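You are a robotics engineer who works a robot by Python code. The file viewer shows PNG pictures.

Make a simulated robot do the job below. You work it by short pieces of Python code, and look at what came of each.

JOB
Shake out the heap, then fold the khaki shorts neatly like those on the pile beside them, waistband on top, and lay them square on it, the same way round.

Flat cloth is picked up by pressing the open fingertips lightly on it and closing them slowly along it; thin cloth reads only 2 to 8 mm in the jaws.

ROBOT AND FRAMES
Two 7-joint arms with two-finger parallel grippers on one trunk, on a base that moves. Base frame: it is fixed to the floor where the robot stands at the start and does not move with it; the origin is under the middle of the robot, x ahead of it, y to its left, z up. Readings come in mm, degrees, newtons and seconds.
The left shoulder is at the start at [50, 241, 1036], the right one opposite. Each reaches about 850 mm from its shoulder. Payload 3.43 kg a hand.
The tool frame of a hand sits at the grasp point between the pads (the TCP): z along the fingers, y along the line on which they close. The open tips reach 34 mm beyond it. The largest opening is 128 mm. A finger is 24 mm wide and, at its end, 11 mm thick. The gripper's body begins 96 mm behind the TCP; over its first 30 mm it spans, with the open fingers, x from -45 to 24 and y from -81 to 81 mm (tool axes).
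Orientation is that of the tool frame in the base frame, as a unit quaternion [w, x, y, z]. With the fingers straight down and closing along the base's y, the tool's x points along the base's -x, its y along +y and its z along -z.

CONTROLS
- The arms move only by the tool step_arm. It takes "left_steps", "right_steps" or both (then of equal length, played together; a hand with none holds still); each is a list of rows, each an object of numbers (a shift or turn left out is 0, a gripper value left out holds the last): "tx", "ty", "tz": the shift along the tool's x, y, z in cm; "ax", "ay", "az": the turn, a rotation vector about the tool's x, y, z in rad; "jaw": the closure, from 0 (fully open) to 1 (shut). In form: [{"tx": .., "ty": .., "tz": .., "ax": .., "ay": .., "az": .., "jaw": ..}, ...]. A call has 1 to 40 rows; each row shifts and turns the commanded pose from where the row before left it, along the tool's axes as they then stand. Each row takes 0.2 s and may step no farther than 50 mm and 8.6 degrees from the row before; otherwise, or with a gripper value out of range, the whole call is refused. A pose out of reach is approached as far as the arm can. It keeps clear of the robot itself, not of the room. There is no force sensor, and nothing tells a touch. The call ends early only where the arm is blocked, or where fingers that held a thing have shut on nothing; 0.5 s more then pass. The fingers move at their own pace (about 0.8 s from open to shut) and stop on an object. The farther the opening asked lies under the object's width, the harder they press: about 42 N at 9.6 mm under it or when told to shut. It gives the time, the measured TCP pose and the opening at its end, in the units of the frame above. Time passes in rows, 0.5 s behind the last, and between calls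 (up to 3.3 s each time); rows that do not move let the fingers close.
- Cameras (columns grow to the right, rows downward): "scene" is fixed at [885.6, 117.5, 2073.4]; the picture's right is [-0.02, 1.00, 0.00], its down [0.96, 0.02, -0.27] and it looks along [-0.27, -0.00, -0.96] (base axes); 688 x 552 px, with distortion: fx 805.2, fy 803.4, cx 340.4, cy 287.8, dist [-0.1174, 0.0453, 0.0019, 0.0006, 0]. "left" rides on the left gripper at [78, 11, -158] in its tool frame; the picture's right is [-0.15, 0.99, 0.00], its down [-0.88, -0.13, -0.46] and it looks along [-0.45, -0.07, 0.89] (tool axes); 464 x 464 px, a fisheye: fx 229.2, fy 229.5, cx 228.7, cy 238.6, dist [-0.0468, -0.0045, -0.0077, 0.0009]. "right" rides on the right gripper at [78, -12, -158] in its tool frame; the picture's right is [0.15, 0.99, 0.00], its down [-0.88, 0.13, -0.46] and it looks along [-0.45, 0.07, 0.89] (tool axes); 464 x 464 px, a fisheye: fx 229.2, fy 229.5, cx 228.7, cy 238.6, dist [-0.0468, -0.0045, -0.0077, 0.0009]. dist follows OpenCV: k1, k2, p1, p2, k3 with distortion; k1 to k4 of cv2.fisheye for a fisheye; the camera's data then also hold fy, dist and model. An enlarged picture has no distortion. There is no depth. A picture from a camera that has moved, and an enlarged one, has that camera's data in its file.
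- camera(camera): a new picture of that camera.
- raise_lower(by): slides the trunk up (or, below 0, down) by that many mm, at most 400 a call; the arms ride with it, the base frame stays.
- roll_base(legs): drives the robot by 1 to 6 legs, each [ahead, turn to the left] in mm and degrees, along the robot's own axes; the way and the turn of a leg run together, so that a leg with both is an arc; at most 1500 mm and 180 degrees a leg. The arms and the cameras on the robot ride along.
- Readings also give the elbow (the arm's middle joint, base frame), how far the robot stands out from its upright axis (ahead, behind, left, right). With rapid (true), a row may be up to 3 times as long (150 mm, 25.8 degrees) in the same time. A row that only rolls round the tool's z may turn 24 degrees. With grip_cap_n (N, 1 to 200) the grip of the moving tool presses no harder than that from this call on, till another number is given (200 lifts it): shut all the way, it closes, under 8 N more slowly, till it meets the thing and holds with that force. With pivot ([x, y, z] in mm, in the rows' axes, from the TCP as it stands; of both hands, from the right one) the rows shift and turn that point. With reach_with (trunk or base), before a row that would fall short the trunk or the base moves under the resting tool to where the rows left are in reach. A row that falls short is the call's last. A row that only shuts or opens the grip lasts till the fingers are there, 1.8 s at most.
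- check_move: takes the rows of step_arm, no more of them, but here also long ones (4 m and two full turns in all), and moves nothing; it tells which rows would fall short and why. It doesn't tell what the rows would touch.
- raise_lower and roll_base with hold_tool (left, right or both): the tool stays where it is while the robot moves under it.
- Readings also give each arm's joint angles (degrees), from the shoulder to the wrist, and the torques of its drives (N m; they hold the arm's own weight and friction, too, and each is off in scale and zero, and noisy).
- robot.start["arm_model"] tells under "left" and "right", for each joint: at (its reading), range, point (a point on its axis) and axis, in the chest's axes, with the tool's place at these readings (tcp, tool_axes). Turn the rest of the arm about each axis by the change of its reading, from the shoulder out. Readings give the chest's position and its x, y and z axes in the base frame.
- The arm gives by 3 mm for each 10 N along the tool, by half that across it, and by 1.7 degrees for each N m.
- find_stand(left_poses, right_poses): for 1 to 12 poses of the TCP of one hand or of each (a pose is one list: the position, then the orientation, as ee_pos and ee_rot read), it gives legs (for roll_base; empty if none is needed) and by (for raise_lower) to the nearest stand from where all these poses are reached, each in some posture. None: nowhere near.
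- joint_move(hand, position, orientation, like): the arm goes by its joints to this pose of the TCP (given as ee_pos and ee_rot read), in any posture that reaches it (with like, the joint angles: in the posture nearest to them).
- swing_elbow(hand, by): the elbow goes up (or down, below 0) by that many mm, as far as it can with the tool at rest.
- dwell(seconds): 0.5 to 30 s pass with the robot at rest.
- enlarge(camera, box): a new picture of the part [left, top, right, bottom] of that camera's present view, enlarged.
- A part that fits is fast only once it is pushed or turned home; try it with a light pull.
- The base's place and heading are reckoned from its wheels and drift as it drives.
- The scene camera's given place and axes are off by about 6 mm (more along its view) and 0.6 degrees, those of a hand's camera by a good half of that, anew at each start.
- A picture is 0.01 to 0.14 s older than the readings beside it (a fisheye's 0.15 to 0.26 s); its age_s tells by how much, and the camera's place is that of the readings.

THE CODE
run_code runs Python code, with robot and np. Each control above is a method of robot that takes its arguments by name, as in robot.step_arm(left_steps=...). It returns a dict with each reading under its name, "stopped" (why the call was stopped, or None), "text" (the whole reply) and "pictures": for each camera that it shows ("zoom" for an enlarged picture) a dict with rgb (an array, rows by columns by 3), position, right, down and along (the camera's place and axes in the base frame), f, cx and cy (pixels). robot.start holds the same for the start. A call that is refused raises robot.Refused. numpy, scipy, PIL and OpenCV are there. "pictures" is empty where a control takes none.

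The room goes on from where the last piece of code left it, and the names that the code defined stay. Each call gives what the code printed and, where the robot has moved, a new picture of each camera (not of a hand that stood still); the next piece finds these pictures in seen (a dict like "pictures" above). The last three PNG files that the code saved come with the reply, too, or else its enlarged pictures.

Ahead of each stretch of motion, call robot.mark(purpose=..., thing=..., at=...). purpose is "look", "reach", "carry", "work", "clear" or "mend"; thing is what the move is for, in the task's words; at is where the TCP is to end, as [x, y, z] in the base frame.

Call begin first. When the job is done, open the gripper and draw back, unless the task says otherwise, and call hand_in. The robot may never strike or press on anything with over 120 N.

Request:
begin()

```text
The code runs in /workdir/runs/start0.
clock: 0.0
left_ee_pos: [352.3, 265.1, 1137.1]
left_ee_rot: [0.0, -0.002, 1.0, -0.001]
left_gripper_width: 128.1
left_joint angles: [-13.2, 140.2, 47.3, 91.8, 142.1, -106.2, 37.8]
left_joint torques: [7.53, 4.67, 3.76, -3.91, -0.03, -0.04, 0.01]
left_elbow: [120.0, 428.0, 1274.0]
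right_ee_pos: [365.1, -74.0, 1046.6]
right_ee_rot: [0.0, 0.001, 1.0, 0.0]
right_gripper_width: 128.1
right_joint angles: [131.3, 24.9, -94.1, 97.2, -51.0, 98.4, -106.0]
right_joint torques: [10.61, 0.44, 4.81, -3.08, -0.02, 0.12, -0.02]
right_elbow: [269.0, -353.0, 1226.0]
trunk travel left (down, up): [-207.0, 194.0]
robot x, y, heading: [1.3, -0.1, 0.0]
stands out: [410.0, 280.0, 500.0, 410.0]
chest position: [-0.0, -0.0, 1036.1]
chest axes: [[1.0, 0.0, 0.0], [0.0, 1.0, 0.0], [0.0, 0.0, 1.0]]
at 0 s; pictures: scene, right, left
```

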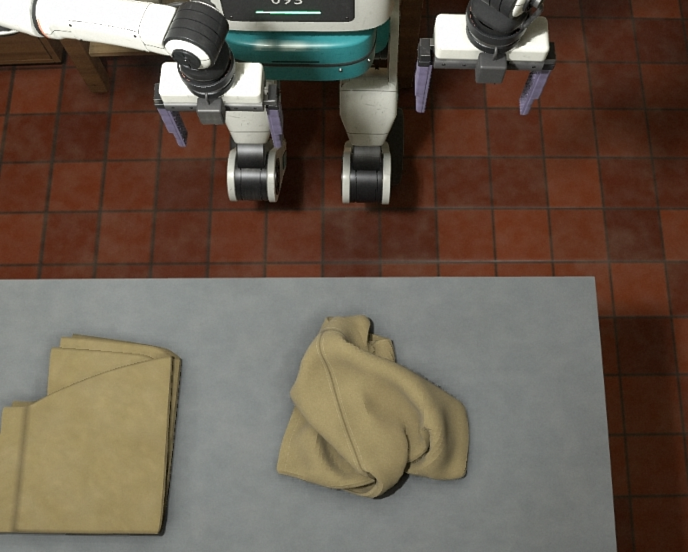

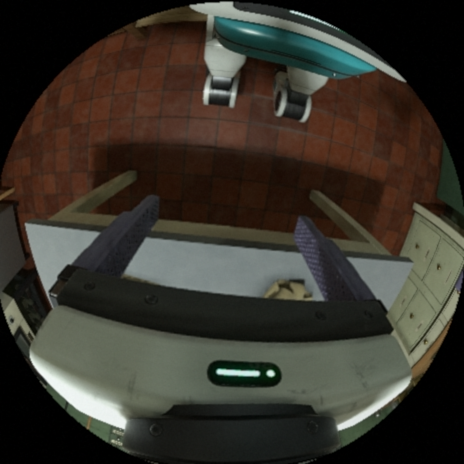

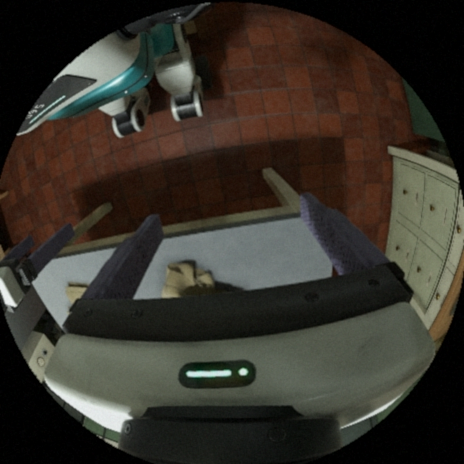

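```python
import numpy as np, cv2, json
from PIL import Image
print(robot.start.keys())
for k,v in robot.start.items():
    if k not in ('pictures',): print(k, v)
for c,p in robot.start['pictures'].items():
    print(c,{k:v for k,v in p.items() if k!='rgb'})
z1=robot.enlarge(camera='scene', box=[0,300,250,552])
z2=robot.enlarge(camera='scene', box=[250,290,500,520])
print({k:v for k,v in z1['pictures']['zoom'].items() if k!='rgb'}, z1['pictures']['zoom']['rgb'].shape)
```

```text
dict_keys(['stopped', 'text', 'clock', 'left_ee_pos', 'left_ee_rot', 'left_gripper_width', 'left_joint angles', 'left_joint torques', 'left_elbow', 'right_ee_pos', 'right_ee_rot', 'right_gripper_width', 'right_joint angles', 'right_joint torques', 'right_elbow', 'trunk travel left (down, up)', 'robot x, y, heading', 'stands out', 'chest position', 'chest axes', 'pictures', 'arm_model'])
stopped None
text clock: 0.0
left_ee_pos: [352.3, 265.1, 1137.1]
left_ee_rot: [0.0, -0.002, 1.0, -0.001]
left_gripper_width: 128.1
left_joint angles: [-13.2, 140.2, 47.3, 91.8, 142.1, -106.2, 37.8]
left_joint torques: [7.53, 4.67, 3.76, -3.91, -0.03, -0.04, 0.01]
left_elbow: [120.0, 428.0, 1274.0]
right_ee_pos: [365.1, -74.0, 1046.6]
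right_ee_rot: [0.0, 0.001, 1.0, 0.0]
right_gripper_width: 128.1
right_joint angles: [131.3, 24.9, -94.1, 97.2, -51.0, 98.4, -106.0]
right_joint torques: [10.61, 0.44, 4.81, -3.08, -0.02, 0.12, -0.02]
right_elbow: [269.0, -353.0, 1226.0]
trunk travel left (down, up): [-207.0, 194.0]
robot x, y, heading: [1.3, -0.1, 0.0]
stands out: [410.0, 280.0, 500.0, 410.0]
chest position: [-0.0, -0.0, 1036.1]
chest axes: [[1.0, 0.0, 0.0], [0.0, 1.0, 0.0], [0.0, 0.0, 1.0]]
clock 0.0
left_ee_pos [352.3, 265.1, 1137.1]
left_ee_rot [0.0, -0.002, 1.0, -0.001]
left_gripper_width 128.1
left_joint angles [-13.2, 140.2, 47.3, 91.8, 142.1, -106.2, 37.8]
left_joint torques [7.53, 4.67, 3.76, -3.91, -0.03, -0.04, 0.01]
left_elbow [120.0, 428.0, 1274.0]
right_ee_pos [365.1, -74.0, 1046.6]
right_ee_rot [0.0, 0.001, 1.0, 0.0]
right_gripper_width 128.1
right_joint angles [131.3, 24.9, -94.1, 97.2, -51.0, 98.4, -106.0]
right_joint torques [10.61, 0.44, 4.81, -3.08, -0.02, 0.12, -0.02]
right_elbow [269.0, -353.0, 1226.0]
trunk travel left (down, up) [-207.0, 194.0]
robot x, y, heading [1.3, -0.1, 0.0]
stands out [410.0, 280.0, 500.0, 410.0]
chest position [-0.0, -0.0, 1036.1]
chest axes [[1.0, 0.0, 0.0], [0.0, 1.0, 0.0], [0.0, 0.0, 1.0]]
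arm_model {'left': {'at': [-13.22, 140.18, 47.34, 91.78, 142.1, -106.21, 37.76], 'range': [[-66.0, 170.0], [-23.0, 147.0], [-147.0, 147.0], [2.0, 144.0], [-164.0, 164.0], [-115.0, 115.0], [-172.0, 172.0]], 'point': [[50.0, 176.8, 0.0], [50.0, 241.2, 0.0], [66.3, 300.7, 69.5], [119.8, 428.4, 237.9], [196.9, 384.7, 279.9], [352.2, 265.5, 337.0], [352.3, 265.4, 282.0]], 'axis': [[0.0, -1.0, 0.0], [0.9735, 0.0, -0.2287], [-0.1756, -0.6404, -0.7477], [0.6167, 0.5205, -0.5906], [-0.7616, 0.5844, -0.2801], [-0.6091, -0.7931, 0.0011], [-0.0001, 0.0014, 1.0]], 'slides': [False, False, False, False, False, False, False], 'tcp': [352.3, 265.2, 101.0], 'tool_axes': [[-1.0, -0.0042, -0.0001], [-0.0042, 1.0, -0.0014], [0.0001, -0.0014, -1.0]]}, 'right': {'at': [131.3, 24.86, -94.06, 97.21, -51.04, 98.37, -105.99], 'range': [[-66.0, 170.0], [-23.0, 147.0], [-147.0, 147.0], [2.0, 144.0], [-164.0, 164.0], [-115.0, 115.0], [-172.0, 172.0]], 'point': [[50.0, -176.7, 0.0], [50.0, -241.1, 0.0], [113.4, -280.2, 55.7], [268.6, -353.3, 190.1], [309.3, -268.2, 216.6], [365.0, -74.2, 246.5], [365.1, -74.2, 191.5]], 'axis': [[0.0, -1.0, 0.0], [0.6599, 0.0, -0.7513], [0.6817, -0.4203, 0.5988], [-0.6359, 0.0643, 0.7691], [0.2734, 0.9507, 0.1466], [-0.961, 0.2764, -0.0002], [0.0005, 0.0008, -1.0]], 'slides': [False, False, False, False, False, False, False], 'tcp': [365.1, -74.0, 10.5], 'tool_axes': [[-1.0, 0.0011, -0.0005], [0.0011, 1.0, 0.0008], [0.0005, 0.0008, -1.0]]}}
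scene {'position': array([ 885.6,  117.5, 2073.4]), 'right': array([-0.0172,  0.9999,  0.    ]), 'down': array([ 0.9618,  0.0166, -0.2734]), 'along': array([-0.2733, -0.0047, -0.9619]), 'f': 805.2, 'cx': 340.4, 'cy': 287.8, 'fy': 803.4, 'dist': array([-0.1174,  0.0453,  0.0019,  0.0006,  0.    ]), 'model': 'radial', 'age_s': 0.026}
right {'position': array([ 286.5,  -85.4, 1204.6]), 'right': array([-0.1451,  0.9894,  0.002 ]), 'down': array([0.8807, 0.1283, 0.456 ]), 'along': array([ 0.4509,  0.0679, -0.89  ]), 'f': 229.2, 'cx': 228.7, 'cy': 238.6, 'fy': 229.5, 'dist': array([-0.0468, -0.0045, -0.0077,  0.0009]), 'model': 'fisheye', 'age_s': 0.179}
left {'position': array([ 275. ,  277.7, 1296.1]), 'right': array([ 1.424e-01,  9.898e-01, -2.000e-04]), 'down': array([ 0.8812, -0.1267,  0.4555]), 'along': array([ 0.4508, -0.0651, -0.8903]), 'f': 229.2, 'cx': 228.7, 'cy': 238.6, 'fy': 229.5, 'dist': array([-0.0468, -0.0045, -0.0077,  0.0009]), 'model': 'fisheye', 'age_s': 0.215}
{'position': array([ 885.6,  117.5, 2073.4]), 'right': array([-0.0172,  0.9999,  0.    ]), 'down': array([ 0.9618,  0.0166, -0.2734]), 'along': array([-0.2733, -0.0047, -0.9619]), 'f': 1693.2, 'cx': 792.2, 'cy': -25.7, 'age_s': 0.026} (548, 688, 3)
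at 0 s; pictures: 002_zoom.png, 003_zoom.png
```

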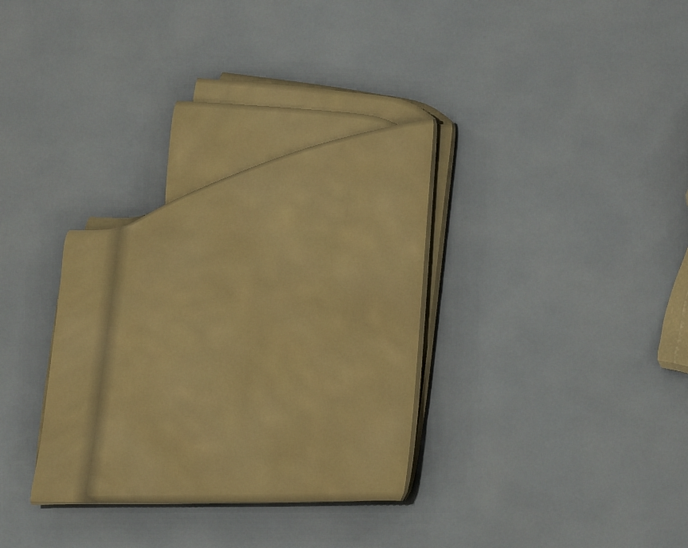

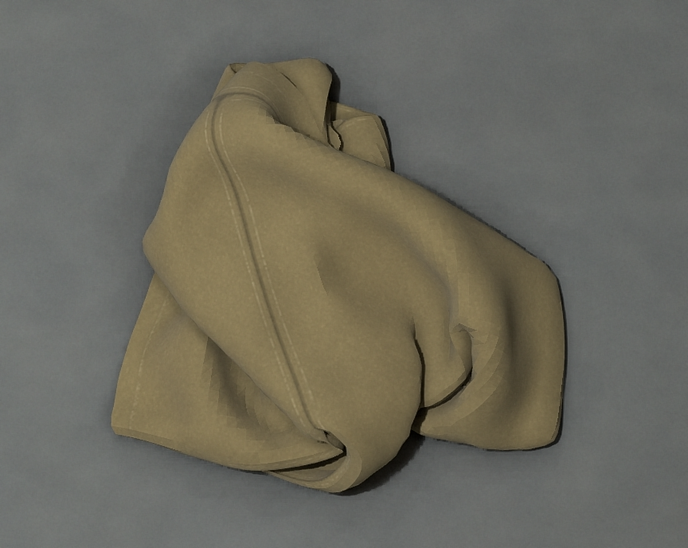

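```python
import os
def save(p,name,scale=1):
    im=Image.fromarray(p['rgb'] if isinstance(p,dict) else p)
    if scale!=1: im=im.resize((int(im.width*scale),int(im.height*scale)),Image.LANCZOS)
    im.save(name)
za=robot.enlarge(camera='scene', box=[20,320,200,440])['pictures']['zoom']
zb=robot.enlarge(camera='scene', box=[0,390,120,552])['pictures']['zoom']
zc=robot.enlarge(camera='scene', box=[290,300,420,400])['pictures']['zoom']
```

```text
at 0 s; pictures: 004_zoom.png, 005_zoom.png, 006_zoom.png
```

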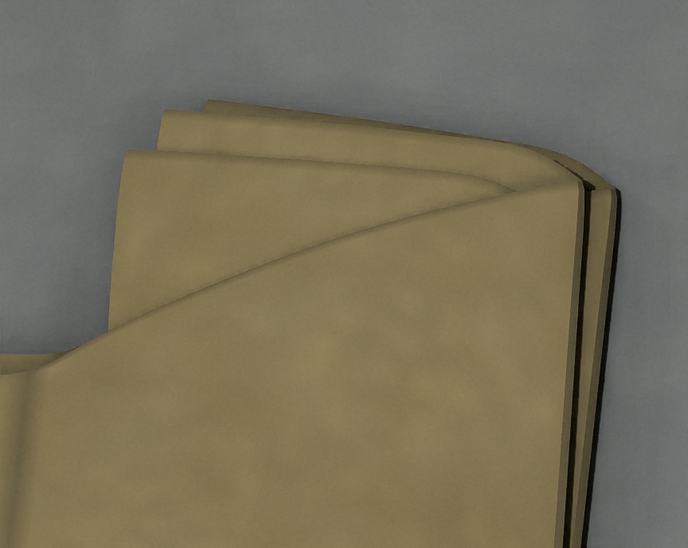

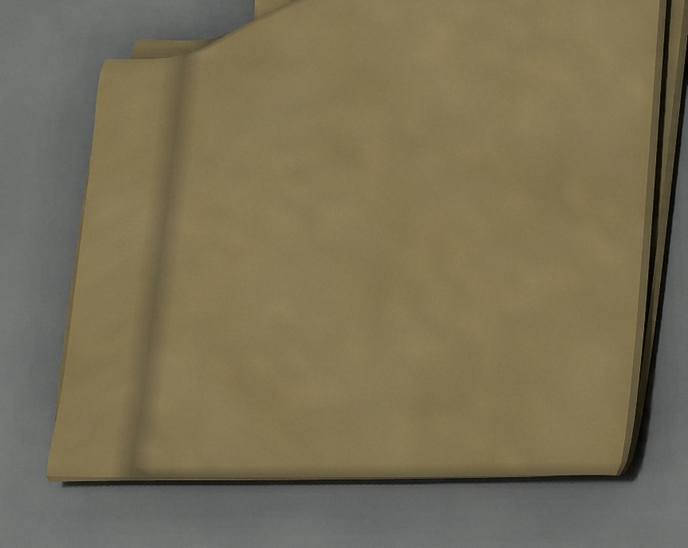

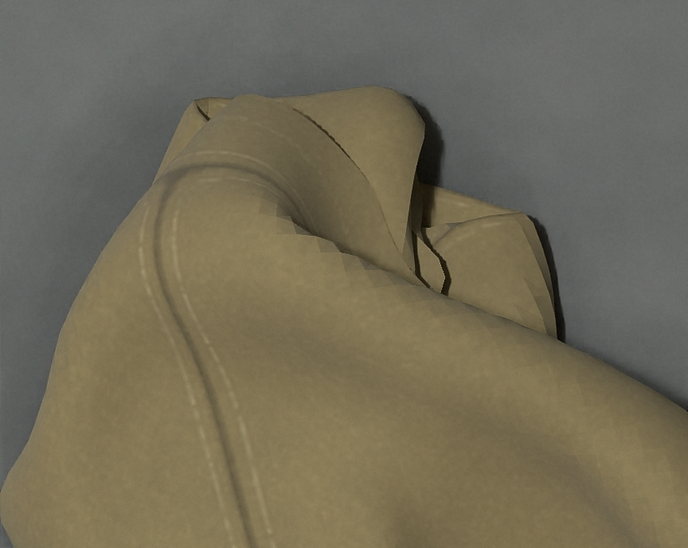

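```python
zd=robot.enlarge(camera='scene', box=[270,400,400,505])['pictures']['zoom']
ze=robot.enlarge(camera='scene', box=[360,390,490,505])['pictures']['zoom']
zl=robot.enlarge(camera='left', box=[140,220,260,320])['pictures']['zoom']
```

```text
at 0 s; pictures: 007_zoom.png, 008_zoom.png, 009_zoom.png
```

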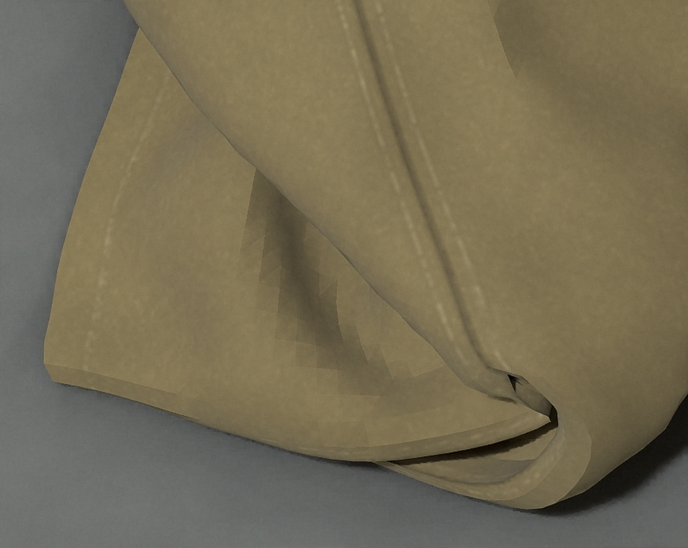

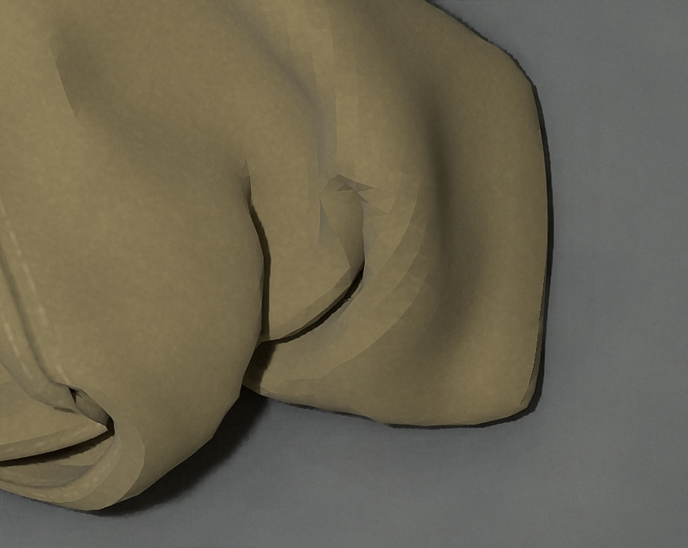

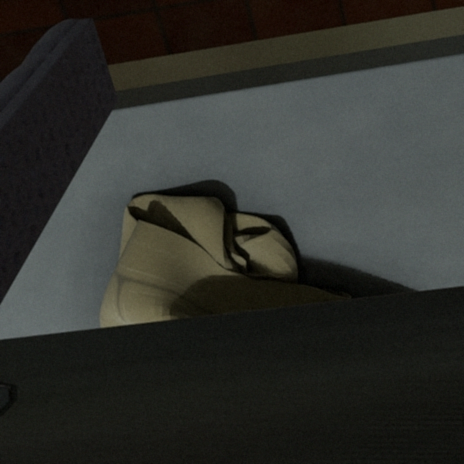

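```python
from scipy.spatial.transform import Rotation as Rot
def ray(p,u,v):
    f=p['f']; fy=p.get('fy',f); K=np.array([[f,0,p['cx']],[0,fy,p['cy']],[0,0,1.]])
    pt=np.array([[[u,v]]],float)
    m=p.get('model')
    if m=='radial': xy=cv2.undistortPoints(pt,K,np.array(p['dist'],float))[0,0]
    elif m=='fisheye': xy=cv2.fisheye.undistortPoints(pt,K,np.array(p['dist'],float).reshape(4,1))[0,0]
    else: xy=np.array([(u-p['cx'])/f,(v-p['cy'])/fy])
    d=xy[0]*np.array(p['right'])+xy[1]*np.array(p['down'])+np.array(p['along'])
    return np.array(p['position'],float), d/np.linalg.norm(d)
def onz(p,u,v,z):
    o,d=ray(p,u,v); return o+d*(z-o[2])/d[2]
def proj(p,X):
    X=np.atleast_2d(np.array(X,float))-p['position']
    c=np.stack([X@p['right'],X@p['down'],X@p['along']],1)
    f=p['f']; fy=p.get('fy',f); m=p.get('model')
    x=c[:,0]/c[:,2]; y=c[:,1]/c[:,2]
    if m=='radial':
        k1,k2,p1,p2,k3=p['dist']; r2=x*x+y*y; s=1+k1*r2+k2*r2**2+k3*r2**3
        x,y=x*s+2*p1*x*y+p2*(r2+2*x*x), y*s+p1*(r2+2*y*y)+2*p2*x*y
    elif m=='fisheye':
        r=np.hypot(c[:,0],c[:,1]); th=np.arctan2(r,c[:,2]); k=p['dist']
        td=th*(1+k[0]*th**2+k[1]*th**4+k[2]*th**6+k[3]*th**8)
        x=c[:,0]/np.maximum(r,1e-9)*td; y=c[:,1]/np.maximum(r,1e-9)*td
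    return np.stack([f*x+p['cx'],fy*y+p['cy']],1)
def tri(*obs):
    A=np.zeros((3,3)); b=np.zeros(3); R=[]
    for p,u,v in obs:
        o,d=ray(p,u,v); M=np.eye(3)-np.outer(d,d); A+=M; b+=M@o; R.append((o,M))
    X=np.linalg.solve(A,b)
    return X,[round(float(np.linalg.norm(M@(X-o))),1) for o,M in R]
np.set_printoptions(precision=1,suppress=True)
S0=robot.start['pictures']
zr1=robot.enlarge(camera='right', box=[350,220,450,320])['pictures']['zoom']
zr2=robot.enlarge(camera='right', box=[240,240,340,340])['pictures']['zoom']
zs1=robot.enlarge(camera='scene', box=[540,240,660,340])['pictures']['zoom']
```

```text
at 0 s; pictures: 010_zoom.png, 011_zoom.png, 012_zoom.png
```

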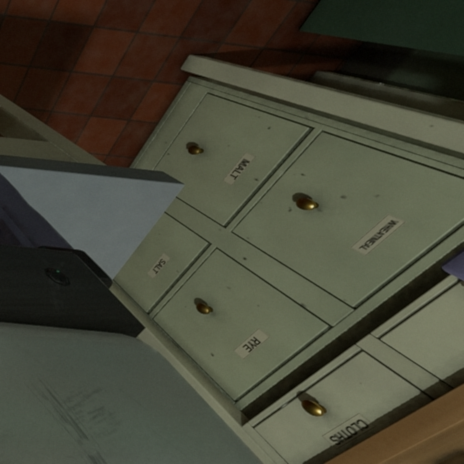

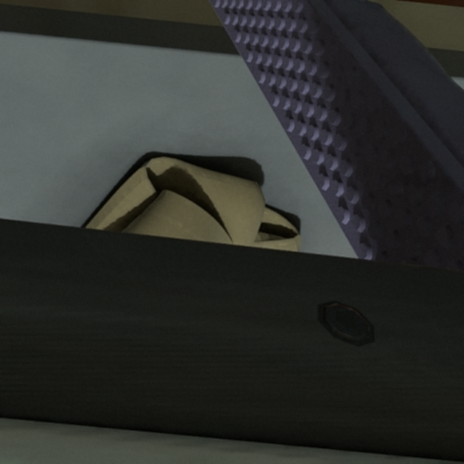

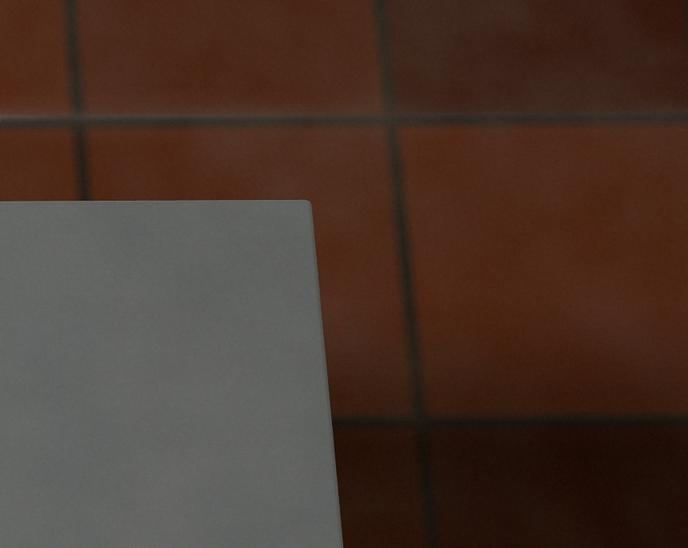

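```python
print('corner',tri((zr1,183,183),(zs1,311,200)))
# waistband corner
print('wb left tip', tri((zr2,147,167),(zc,196,100),(zl,128,207)))
print('wb right bend', tri((zr2,262,190),(zc,398,90),(zl,220,200)))
print('wb2', tri((zr2,299,235),(zc,524,213)))
for zt in (730,750,770):
    print(zt,[onz(S0['scene'],u,v,zt) for u,v in [(0,279),(595,277),(617,551),(0,551)]])
    print('  left cam edge', onz(zl,115,110,zt), onz(zl,463,52,zt), 'right cam', onz(zr2,0,31,zt), onz(zr2,240,55,zt))
print(onz(S0['right'],26,223,750))
```

```text
corner (array([496.4, 537. , 780.5]), [7.0, 7.0])
wb left tip (array([578.1,  77.4, 809.5]), [9.0, 13.3, 5.1])
wb right bend (array([577.8, 143.1, 816.3]), [8.4, 9.8, 1.7])
wb2 (array([614.3, 182.6, 805.8]), [9.8, 9.8])
730 [array([ 497.5, -494.5,  730. ]), array([476.1, 558.8, 730. ]), array([940.3, 566.9, 730. ]), array([ 960.4, -437.4,  730. ])]
  left cam edge [537.8  52.6 730. ] [527.2 330.2 730. ] right cam [545.7 -19.2 730. ] [540.9 135.9 730. ]
750 [array([ 503.3, -485.4,  750. ]), array([482.2, 552.3, 750. ]), array([939.5, 560.3, 750. ]), array([ 959.3, -429.1,  750. ])]
  left cam edge [528.6  60.5 750. ] [518.3 328.3 750. ] right cam [534.7 -22.  750. ] [530.2 126.6 750. ]
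770 [array([ 509. , -476.2,  770. ]), array([488.3, 545.7, 770. ]), array([938.7, 553.6, 770. ]), array([ 958.2, -420.9,  770. ])]
  left cam edge [519.3  68.5 770. ] [509.4 326.5 770. ] right cam [523.8 -24.8 770. ] [519.4 117.3 770. ]
[ 554.9 -701.9  750. ]
at 0 s; pictures: none, as the robot has not moved
```

```python
import time
Z1=z1['pictures']['zoom']; Z2=z2['pictures']['zoom']
for n,(u,v) in dict(wb_far=(32,502),wb_near=(66,231),wb_in_far=(87,497),wb_in_near=(122,228),fold_far=(405,499),fold_near=(437,118),hem_near=(175,102),hem2=(196,80),hem3=(221,73),hem_x=(166,204)).items():
    print(n,onz(Z1,u,v,815))
for n,(u,v) in dict(a=(230,65),b=(328,65),c=(380,115),seamtop=(220,100),crotch=(330,440),hemL=(112,432),L=(143,245),R1=(550,265),R2=(555,440),bot=(340,492)).items():
    print(n,onz(Z2,u,v,800))
print('wheels',onz(S0['scene'],255,200,80),onz(S0['scene'],367,202,80))
print('chest front',onz(S0['scene'],305,80,800),onz(S0['scene'],305,80,900),onz(S0['scene'],305,80,700))
zt1=robot.enlarge(camera='scene', box=[140,50,300,160])['pictures']['zoom']
zt2=robot.enlarge(camera='scene', box=[400,10,560,130])['pictures']['zoom']
zt3=robot.enlarge(camera='right', box=[0,150,150,300])['pictures']['zoom']
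```

```text
wb_far [ 926.7 -421.4  815. ]
wb_near [ 735.  -423.1  815. ]
wb_in_far [ 922.6 -382.9  815. ]
wb_in_near [ 732.  -381.9  815. ]
fold_far [ 920.1 -156.9  815. ]
fold_near [ 645.4 -154.7  815. ]
hem_near [ 636.5 -353.7  815. ]
hem2 [ 619.3 -339.8  815. ]
hem3 [ 613.5 -321.4  815. ]
hem_x [ 713.7 -351.4  815. ]
a [574.7  90.3 800. ]
b [573.6 158.2 800. ]
c [608.3 194.2 800. ]
seamtop [599.7  84.  800. ]
crotch [826.7 161.5 800. ]
hemL [824.1  18.2 800. ]
L [700.7  34.4 800. ]
R1 [709.4 308.6 800. ]
R2 [824.2 309.1 800. ]
bot [859.6 168.2 800. ]
wheels [  79.3 -124.1   80. ] [ 80.2 174.4  80. ]
chest front [136.7  41.1 800. ] [195.5  47.1 900. ] [ 77.9  35.1 700. ]
at 0 s; pictures: 013_zoom.png, 014_zoom.png, 015_zoom.png
```

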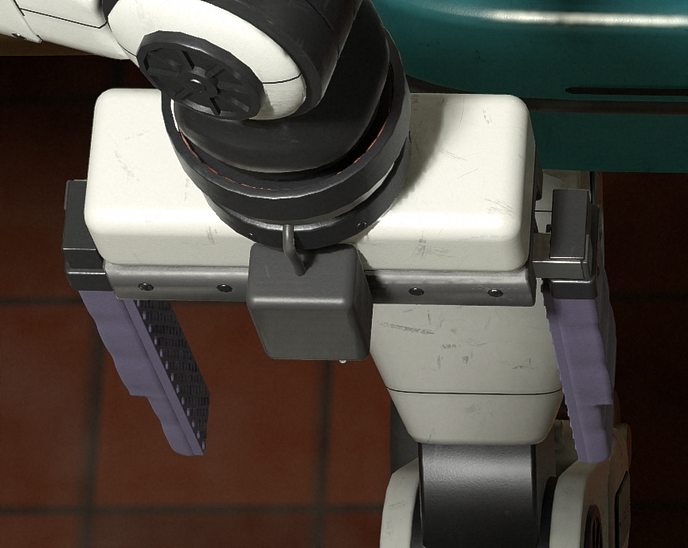

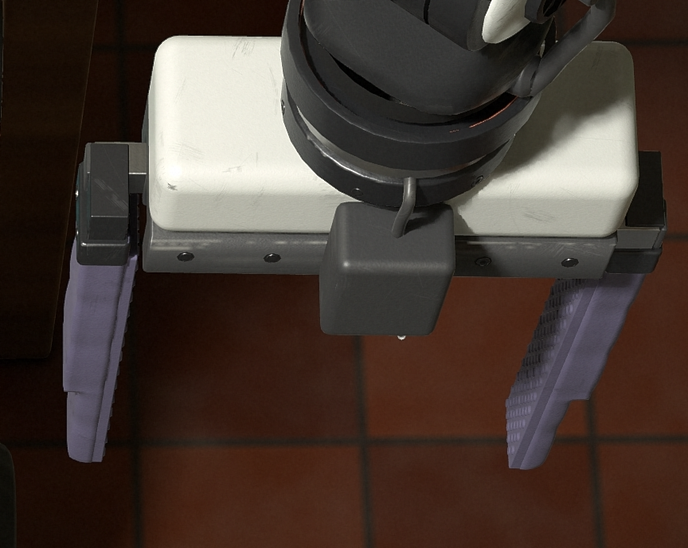

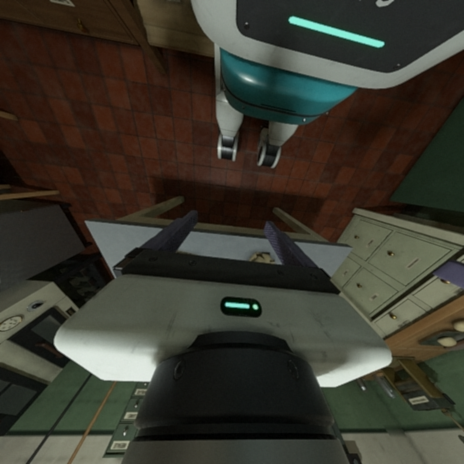

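```python
for p,X,uv in [(zt1,(377,-138,1012.6),(204,455)),(zt1,(377,-10,1012.6),(580,462)),(zt2,(364.3,201,1103.1),(102,461)),(zt2,(364.3,329,1103.1),(509,468))]:
    print(proj(p,X),uv,onz(p,*uv,X[2])-np.array(X))
print(robot.find_stand(left_poses=[[600,400,820,0,0,1,0],[1000,400,820,0,0,1,0],[930,-150,850,0,0,1,0]],right_poses=[[600,0,820,0,0,1,0],[1000,-100,820,0,0,1,0],[930,-420,850,0,0,1,0]]))
import inspect
print([m for m in dir(robot) if not m.startswith('_')])
```

```text
[[138.9 461.9]] (204, 455) [-2.9 22.1 -0. ]
[[511.9 467.8]] (580, 462) [-2.5 23.2 -0. ]
[[ 38.8 467.9]] (102, 461) [-2.8 20.2  0. ]
[[439.3 474.2]] (509, 468) [-2.5 22.4  0. ]
{'stopped': None, 'text': 'legs: None\nby: None', 'legs': None, 'by': None, 'pictures': {}}
['Refused', 'start']
at 0 s; pictures: scene
```

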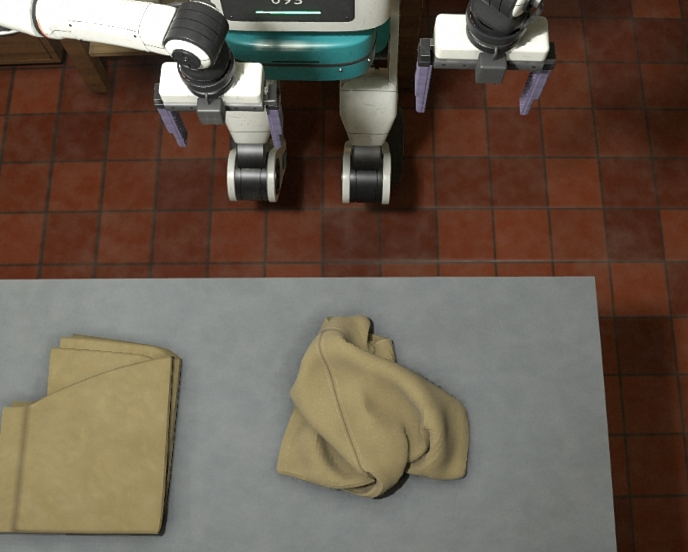

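```python
from scipy.optimize import least_squares
def corr(p,par):
    q=dict(p); R=Rot.from_rotvec(np.radians(par[:3])).as_matrix()
    for k in('right','down','along'): q[k]=R@np.array(p[k])
    q['position']=np.array(p['position'])+par[3:6]
    return q
FID=[(zt1,(377,-138,1012.6),(204,455)),(zt1,(377,-10,1012.6),(580,462)),(zt2,(364.3,201,1103.1),(102,461)),(zt2,(364.3,329,1103.1),(509,468))]
TIE=[[(zs1,311,200,'s'),(zr1,183,183,'h')],
     [(zc,196,100,'s'),(zr2,147,167,'h'),(zl,128,207,'h')],
     [(zc,524,213,'s'),(zr2,299,235,'h')]]
def fit_scene():
    def res(x):
        par=x[:6]; r=list(par[:3]/0.6)+list(par[3:6]/np.array([6,6,9.]))
        for p,X,uv in FID:
            o,d=ray(corr(p,par),*uv); X=np.array(X); e=(X-o)-d*((X-o)@d); r+=list(e/1.5)
        for i,T in enumerate(TIE):
            X=x[6+3*i:9+3*i]
            for p,u,v,k in T:
                o,d=ray(corr(p,par) if k=='s' else p,u,v); e=(X-o)-d*((X-o)@d); r+=list(e/(1.5 if k=='s' else 5))
        return np.array(r)
    x0=np.r_[np.zeros(6),np.concatenate([tri(*[t[:3] for t in T])[0] for T in TIE])]
    s=least_squares(res,x0); return s
s=fit_scene(); SP=s.x[:6]; print(np.round(SP,2).tolist(), s.x[6:].reshape(-1,3), s.cost)
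C=lambda p: corr(p,SP)
for zt in (760,770,780,790):
    print(zt,[onz(C(S0['scene']),u,v,zt) for u,v in [(0,279),(595,277),(617,551),(0,551)]])
    print('  left cam edge', onz(zl,115,110,zt), onz(zl,463,52,zt), 'right cam', onz(zr2,0,31,zt), onz(zr2,240,55,zt))
save(S0['right'],'r.png',2); save(S0['left'],'l.png',2)
```

```text
[-0.74, -0.08, 0.45, 0.68, -4.21, -0.35] [[494.9 512.2 791.8]
 [579.1  68.  808.4]
 [612.8 168.1 812.2]] 2.2410592729432315
760 [array([ 511.4, -508.2,  760. ]), array([486.4, 522.6, 760. ]), array([937.9, 534.2, 760. ]), array([ 966. , -448.5,  760. ])]
  left cam edge [523.9  64.5 760. ] [513.9 327.4 760. ] right cam [529.3 -23.4 760. ] [524.8 122.  760. ]
770 [array([ 514.3, -503.5,  770. ]), array([489.4, 519.5, 770. ]), array([937.5, 531. , 770. ]), array([ 965.4, -444.2,  770. ])]
  left cam edge [519.3  68.5 770. ] [509.4 326.5 770. ] right cam [523.8 -24.8 770. ] [519.4 117.3 770. ]
780 [array([ 517.1, -498.7,  780. ]), array([492.4, 516.4, 780. ]), array([937.1, 527.8, 780. ]), array([ 964.8, -439.9,  780. ])]
  left cam edge [514.6  72.5 780. ] [505.  325.6 780. ] right cam [518.4 -26.2 780. ] [514.1 112.6 780. ]
790 [array([ 520., -494.,  790.]), array([495.5, 513.3, 790. ]), array([936.8, 524.6, 790. ]), array([ 964.2, -435.6,  790. ])]
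  left cam edge [510.   76.4 790. ] [500.5 324.6 790. ] right cam [512.9 -27.6 790. ] [508.7 108.  790. ]
at 0 s; pictures: r.png, l.png
```

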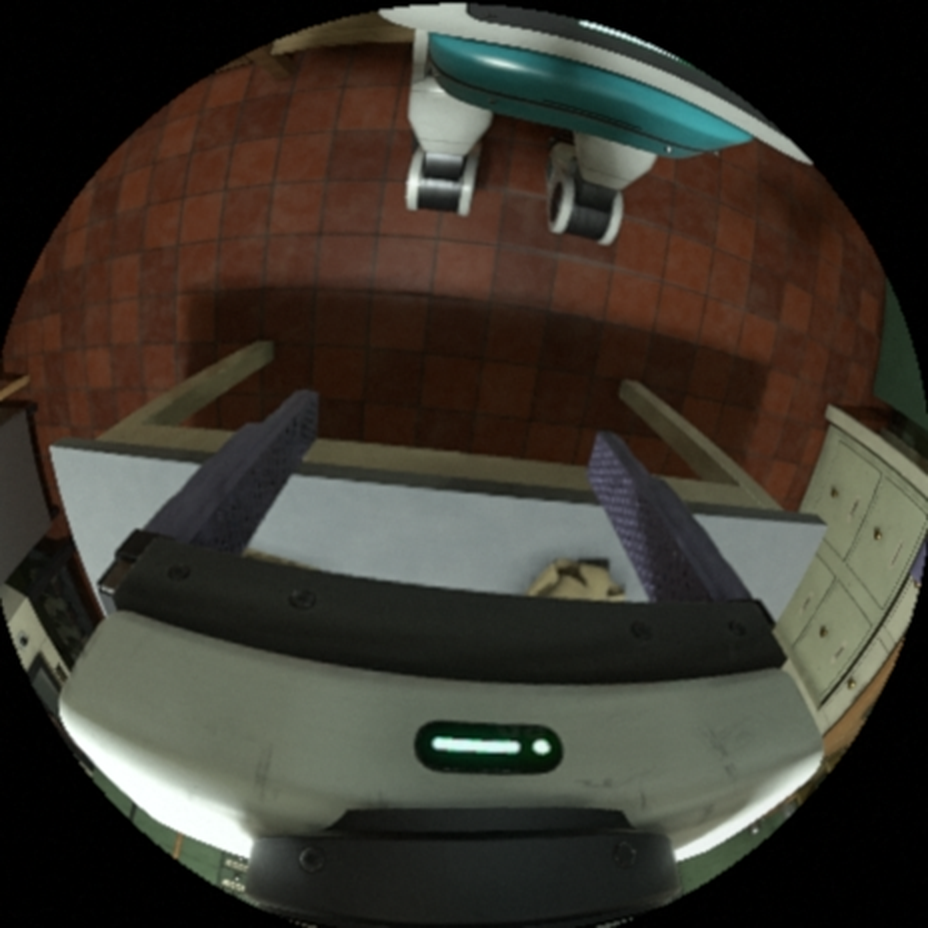

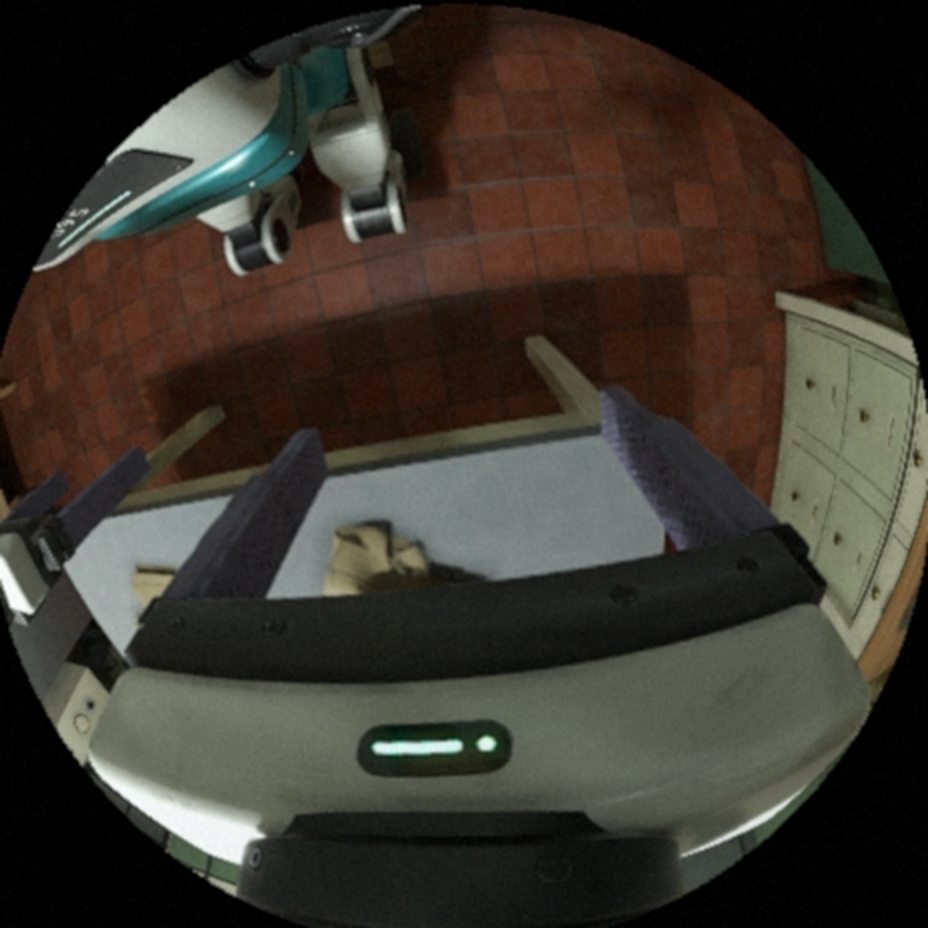

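```python
SC=C(S0['scene'])
print('knee R',tri((SC,255,175),(S0['right'],220,92),(S0['left'],128,122)))
print('knee L',tri((SC,367,176),(S0['right'],294,105),(S0['left'],187,105)))
print('screen bar right end',tri((SC,325,12),(S0['left'],64,97)))
print('teal dot',tri((SC,341,69),(S0['right'],334,74),(S0['left'],127,93)))
print('leg feet',onz(S0['right'],133,172,0),onz(S0['left'],108,204,0),onz(S0['right'],315,191,0),onz(S0['left'],268,169,0))
print('table near right corner',onz(S0['right'],26,223,790))
for x in (700,750,800,850,900):
    r=robot.find_stand(left_poses=[[x,240,830,0,0,1,0]]); print(x,r['legs'],r['by'])
for x in (700,800,900,1000):
    r=robot.find_stand(left_poses=[[x,240,830,0,0,1,0]],right_poses=[[x,-240,830,0,0,1,0]]); print(x,r['legs'],r['by'])
```

```text
knee R (array([ 138.9, -130.7,  369.6]), [6.3, 5.7, 1.5])
knee L (array([136.6, 132.8, 372.5]), [1.1, 1.0, 2.1])
screen bar right end (array([ 152.8,   57.5, 1027.9]), [1.5, 1.5])
teal dot (array([134. ,  78.6, 829.1]), [0.7, 2.3, 2.2])
leg feet [ 557.8 -588.3    0. ] [ 562.7 -572.4    0. ] [523.7 450.2  -0. ] [520.4 469.6   0. ]
table near right corner [ 531.3 -647.7  790. ]
700 [[225.0, 0.0]] 0.0
750 [[225.0, 0.0]] 0.0
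800 [[300.0, 0.0]] 0.0
850 [[300.0, 0.0], [0.0, -15.0]] 0.0
900 [[300.0, 0.0], [0.0, -15.0]] 0.0
700 [[225.0, 0.0]] 0.0
800 [[300.0, 0.0]] 0.0
900 [[375.0, 0.0]] 100.0
1000 [[375.0, 0.0]] 100.0
at 0 s; pictures: scene
```

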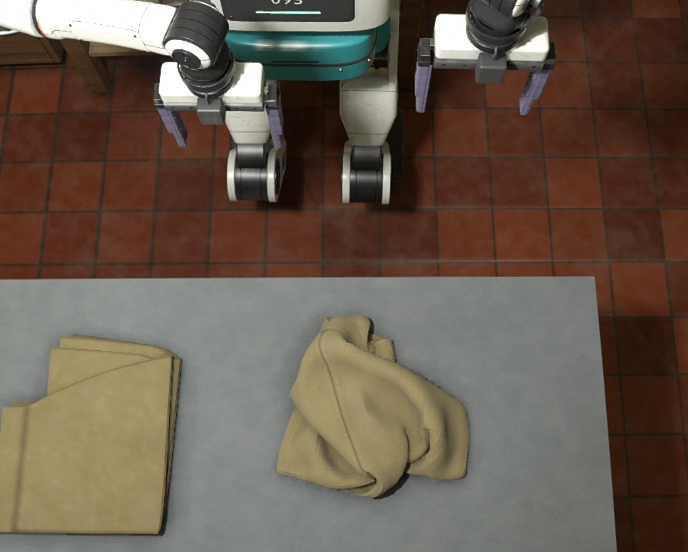

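```python
AM=robot.start['arm_model']
def fk(hand,q):
    m=AM[hand]; R=np.eye(3); t=np.zeros(3); pts=[]; axs=[]
    for i in range(7):
        a=np.array(m['axis'][i]); a=a/np.linalg.norm(a); p=np.array(m['point'][i])
        pts.append(R@p+t); axs.append(R@a)
        Ri=Rot.from_rotvec(a*np.radians(q[i]-m['at'][i])).as_matrix()
        t=R@(p-Ri@p)+t; R=R@Ri
    return R@np.array(m['tcp'])+t, R@np.array(m['tool_axes']).T, np.array(pts), np.array(axs)
for h in('left','right'):
    P=np.array(AM[h]['point']); print(h,np.linalg.norm(P[3]-P[1]),np.linalg.norm(P[5]-P[3]),np.linalg.norm(np.array(AM[h]['tcp'])-P[5]))
def ik(hand,p,R,q0,base=(0,0,0,1036.1),iters=150):
    Rb=Rot.from_euler('z',base[2],degrees=True).as_matrix()
    pc=Rb.T@(np.array(p,float)-np.array([base[0],base[1],base[3]])); Rc=Rb.T@R
    q=np.array(q0,float); rg=np.array(AM[hand]['range'])
    for it in range(iters):
        t,Rt,pts,axs=fk(hand,q)
        e=np.r_[pc-t,200*Rot.from_matrix(Rc@Rt.T).as_rotvec()]
        if np.linalg.norm(e)<0.5: break
        J=np.vstack([np.cross(axs,t-pts).T,200*axs.T])
        w=np.ones(7)
        for k in range(2):
            Jw=J*w; dq=w*(Jw.T@np.linalg.solve(Jw@Jw.T+400*np.eye(6),e))
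            bad=((q<=rg[:,0]+2.01)&(dq<0))|((q>=rg[:,1]-2.01)&(dq>0))
            if not bad.any(): break
            w[bad]=0
        dq=np.degrees(dq); mx=np.abs(dq).max()
        if mx>10: dq*=10/mx
        q=np.clip(q+dq,rg[:,0]+2,rg[:,1]-2)
    return q,np.linalg.norm(e)
R0=np.diag([-1.,1,-1])
def ori(yaw=0,tilt=0,tdir=0):
    # fingers down, closing along y; turned by yaw about z; then tips leaned by tilt toward azimuth tdir
    ax=np.array([np.sin(np.radians(tdir)),-np.cos(np.radians(tdir)),0])
    return Rot.from_rotvec(ax*np.radians(tilt)).as_matrix()@Rot.from_euler('z',yaw,degrees=True).as_matrix()@R0
print(np.round(ori(0,30,0),2)[:,2].tolist())
for tilt in(0,15,30,45):
    out=[]
    for x in range(500,900,10):
        q,e=ik('right',[x,-241,825],ori(0,tilt,0),AM['right']['at'])
        if e<1: out.append(x)
    print(tilt,max(out))
```

```text
left 310.66427216530707 300.61101110904104 236.00021186431167
right 310.6651090805017 300.6172483408096 236.00010593217962
[0.5, 0.0, -0.87]
0 650
15 720
30 770
45 820
at 0 s; pictures: none, as the robot has not moved
```

```python
print('cabinet top corner',tri((S0['right'],414,203),(S0['left'],389,147)))
print('wall foot',onz(S0['left'],415,132,0),onz(S0['left'],402,80,0),onz(S0['right'],440,185,0),onz(S0['right'],444,145,0))
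print('furniture behind',onz(SC,103,92,0),onz(SC,60,62,0),onz(S0['right'],143,36,0))
print('floor seen behind left', onz(S0['left'],260,12,0),onz(S0['left'],330,30,0),onz(SC,687,0,0),onz(SC,450,0,0))
```

```text
cabinet top corner (array([ 406.6, 1446. ,  -96.2]), [4.7, 4.7])
wall foot [ 243.7 1690.8    0. ] [-183.4 1632.     0. ] [ 151.5 1666.4    0. ] [-215.5 1637.     0. ]
furniture behind [-285.6 -642.4    0. ] [-388.4 -787.9    0. ] [-310.2 -662.3    0. ]
floor seen behind left [-565.5  589.8    0. ] [-459.9 1038.6    0. ] [-647.  1115.4    0. ] [-616.3  381.1    0. ]
at 0 s; pictures: none, as the robot has not moved
```

```python
def show(r):
    global ST
    ST=r
    for k in ('stopped','clock','left_ee_pos','left_ee_rot','left_gripper_width','left_joint angles','left_elbow','right_ee_pos','right_ee_rot','right_gripper_width','right_joint angles','right_elbow','robot x, y, heading','chest position'):
        if k in r: print(k,r[k],end='; ' if k.endswith(('pos','rot','angles','width','stopped','heading')) else '\n')
    print()
robot.mark(purpose='reach',thing='the heap of khaki shorts',at=[574,42,1047])
r=robot.roll_base(legs=[[125,58],[125,-58]]); print(r['text']); ST=r
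```

```text
clock: 5.6
left_ee_pos: [568.5, 377.5, 1137.1]
left_ee_rot: [0.0, 0.004, 1.0, -0.001]
left_gripper_width: 128.1
left_joint angles: [-13.2, 140.2, 47.3, 91.7, 142.1, -106.2, 37.7]
left_joint torques: [7.86, 4.25, 3.72, -3.82, -0.06, 0.0, 0.0]
left_elbow: [338.0, 544.0, 1274.0]
right_ee_pos: [576.6, 38.1, 1046.6]
right_ee_rot: [0.0, 0.007, 1.0, 0.001]
right_gripper_width: 128.1
right_joint angles: [131.2, 24.8, -93.9, 97.2, -51.1, 98.4, -105.9]
right_joint torques: [11.15, 0.08, 4.86, -2.91, -0.05, 0.13, 0.02]
right_elbow: [477.0, -240.0, 1226.0]
trunk travel left (down, up): [-207.0, 194.0]
robot x, y, heading: [211.4, 114.6, -0.7]
stands out: [410.0, 280.0, 500.0, 410.0]
chest position: [212.5, 116.8, 1036.1]
chest axes: [[0.9999, -0.013, 0.0002], [0.013, 0.9999, 0.0], [-0.0002, 0.0, 1.0]]
at 6 s; pictures: scene, right, left
```

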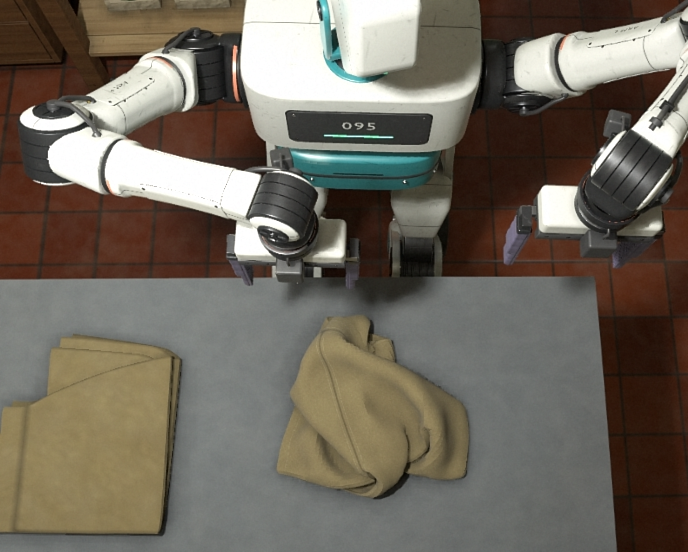

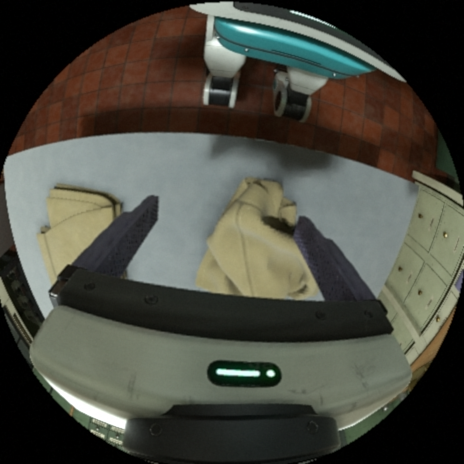

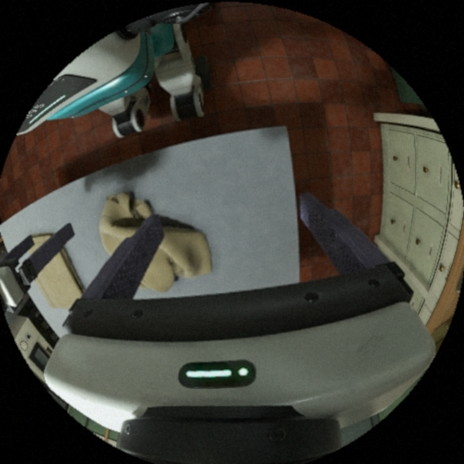

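```python
S1=dict(seen)
def Z(cam,box): return robot.enlarge(camera=cam,box=box)['pictures']['zoom']
a1=Z('right',[215,160,315,260]); a2=Z('left',[85,180,175,270]); a3=Z('right',[185,165,335,315])
save(a1,'a1.png',2);save(a2,'a2.png',2);save(a3,'a3.png',2)
```

```text
at 6 s; pictures: a1.png, a2.png, a3.png
```

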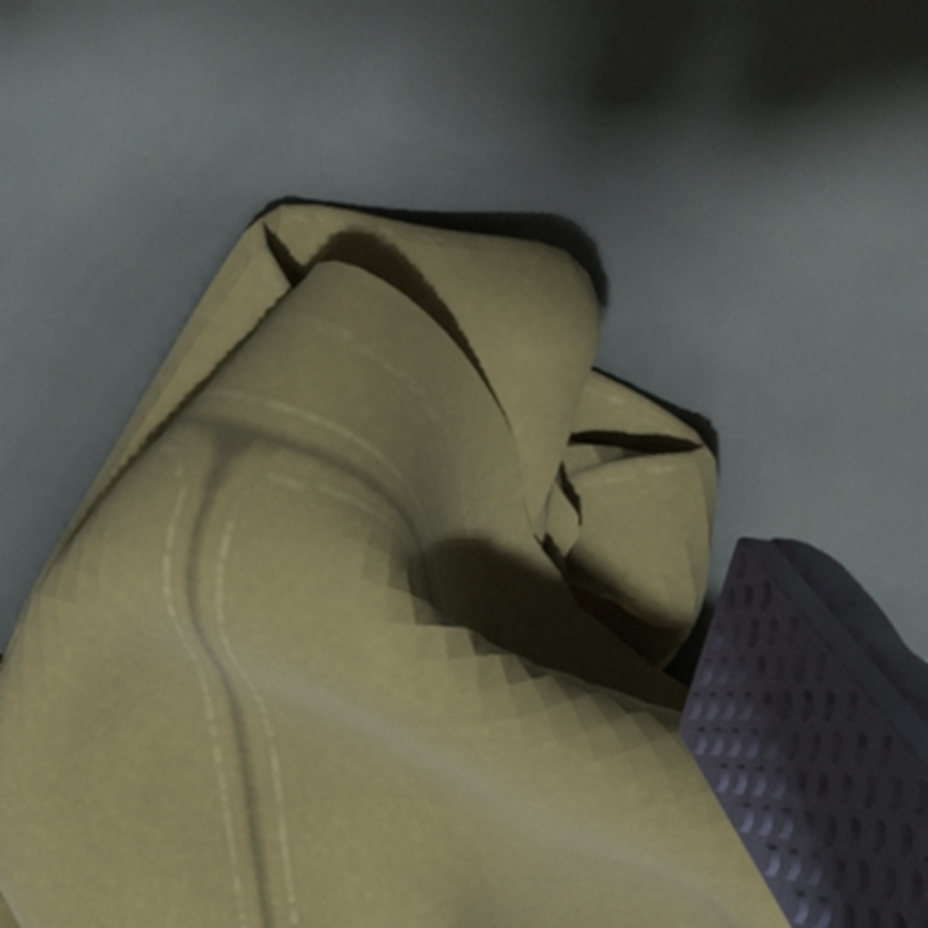

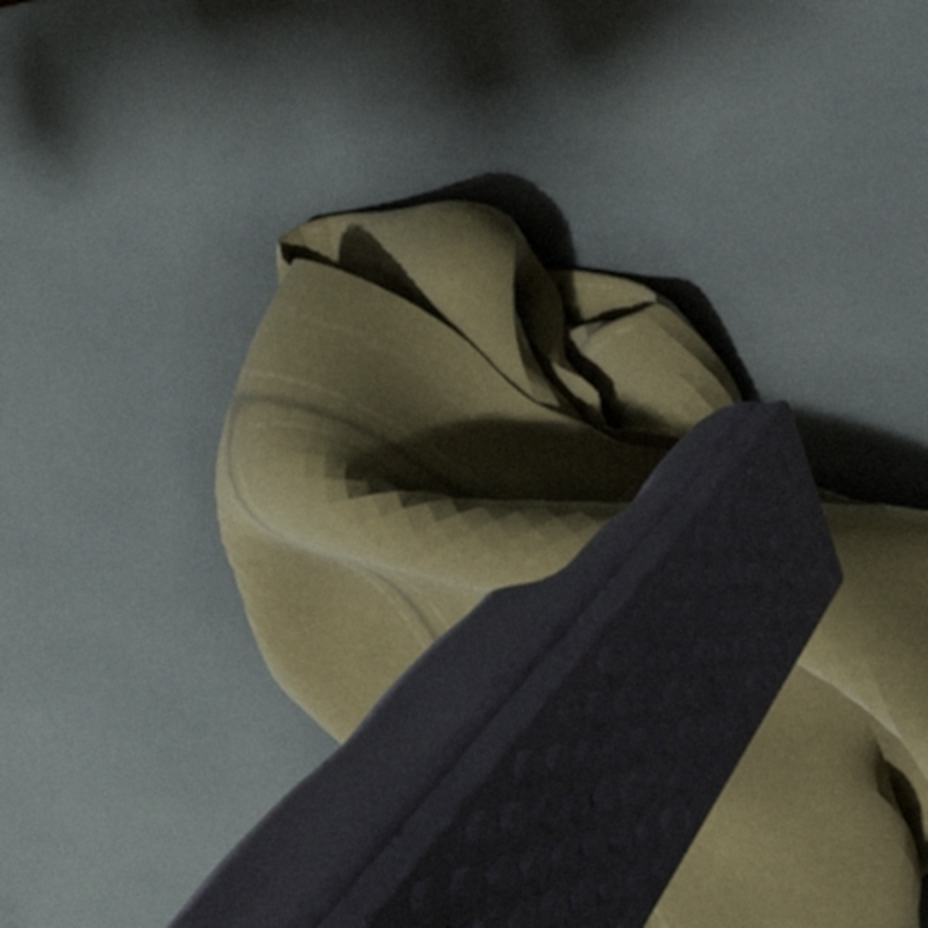

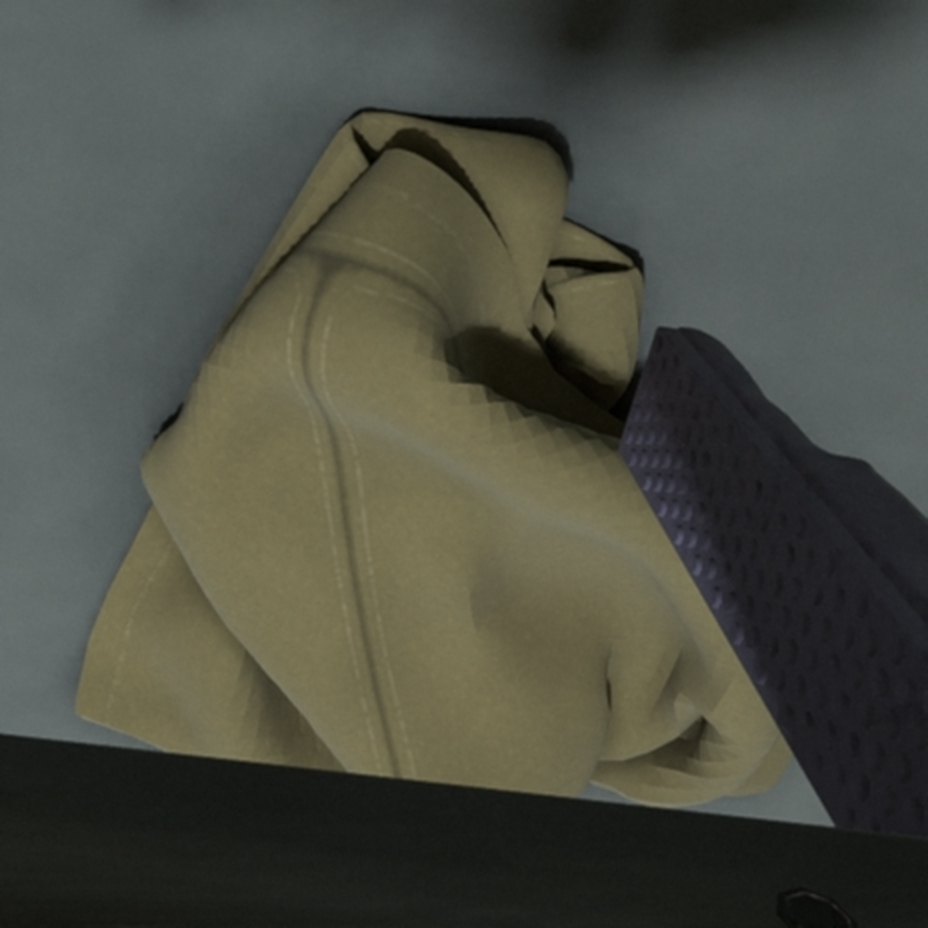

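```python
def enh(p,name,scale=2,clip=3):
    im=p['rgb'] if isinstance(p,dict) else p
    lab=cv2.cvtColor(np.ascontiguousarray(im),cv2.COLOR_RGB2LAB)
    lab[...,0]=cv2.createCLAHE(clip,(4,4)).apply(lab[...,0])
    save(cv2.cvtColor(lab,cv2.COLOR_LAB2RGB),name,scale)
b1=Z('right',[258,180,308,230]); b2=Z('right',[220,170,275,225]); b3=Z('left',[110,185,160,235])
enh(b1,'b1.png');enh(b2,'b2.png');enh(b3,'b3.png')
```

```text
at 6 s; pictures: b1.png, b2.png, b3.png
```

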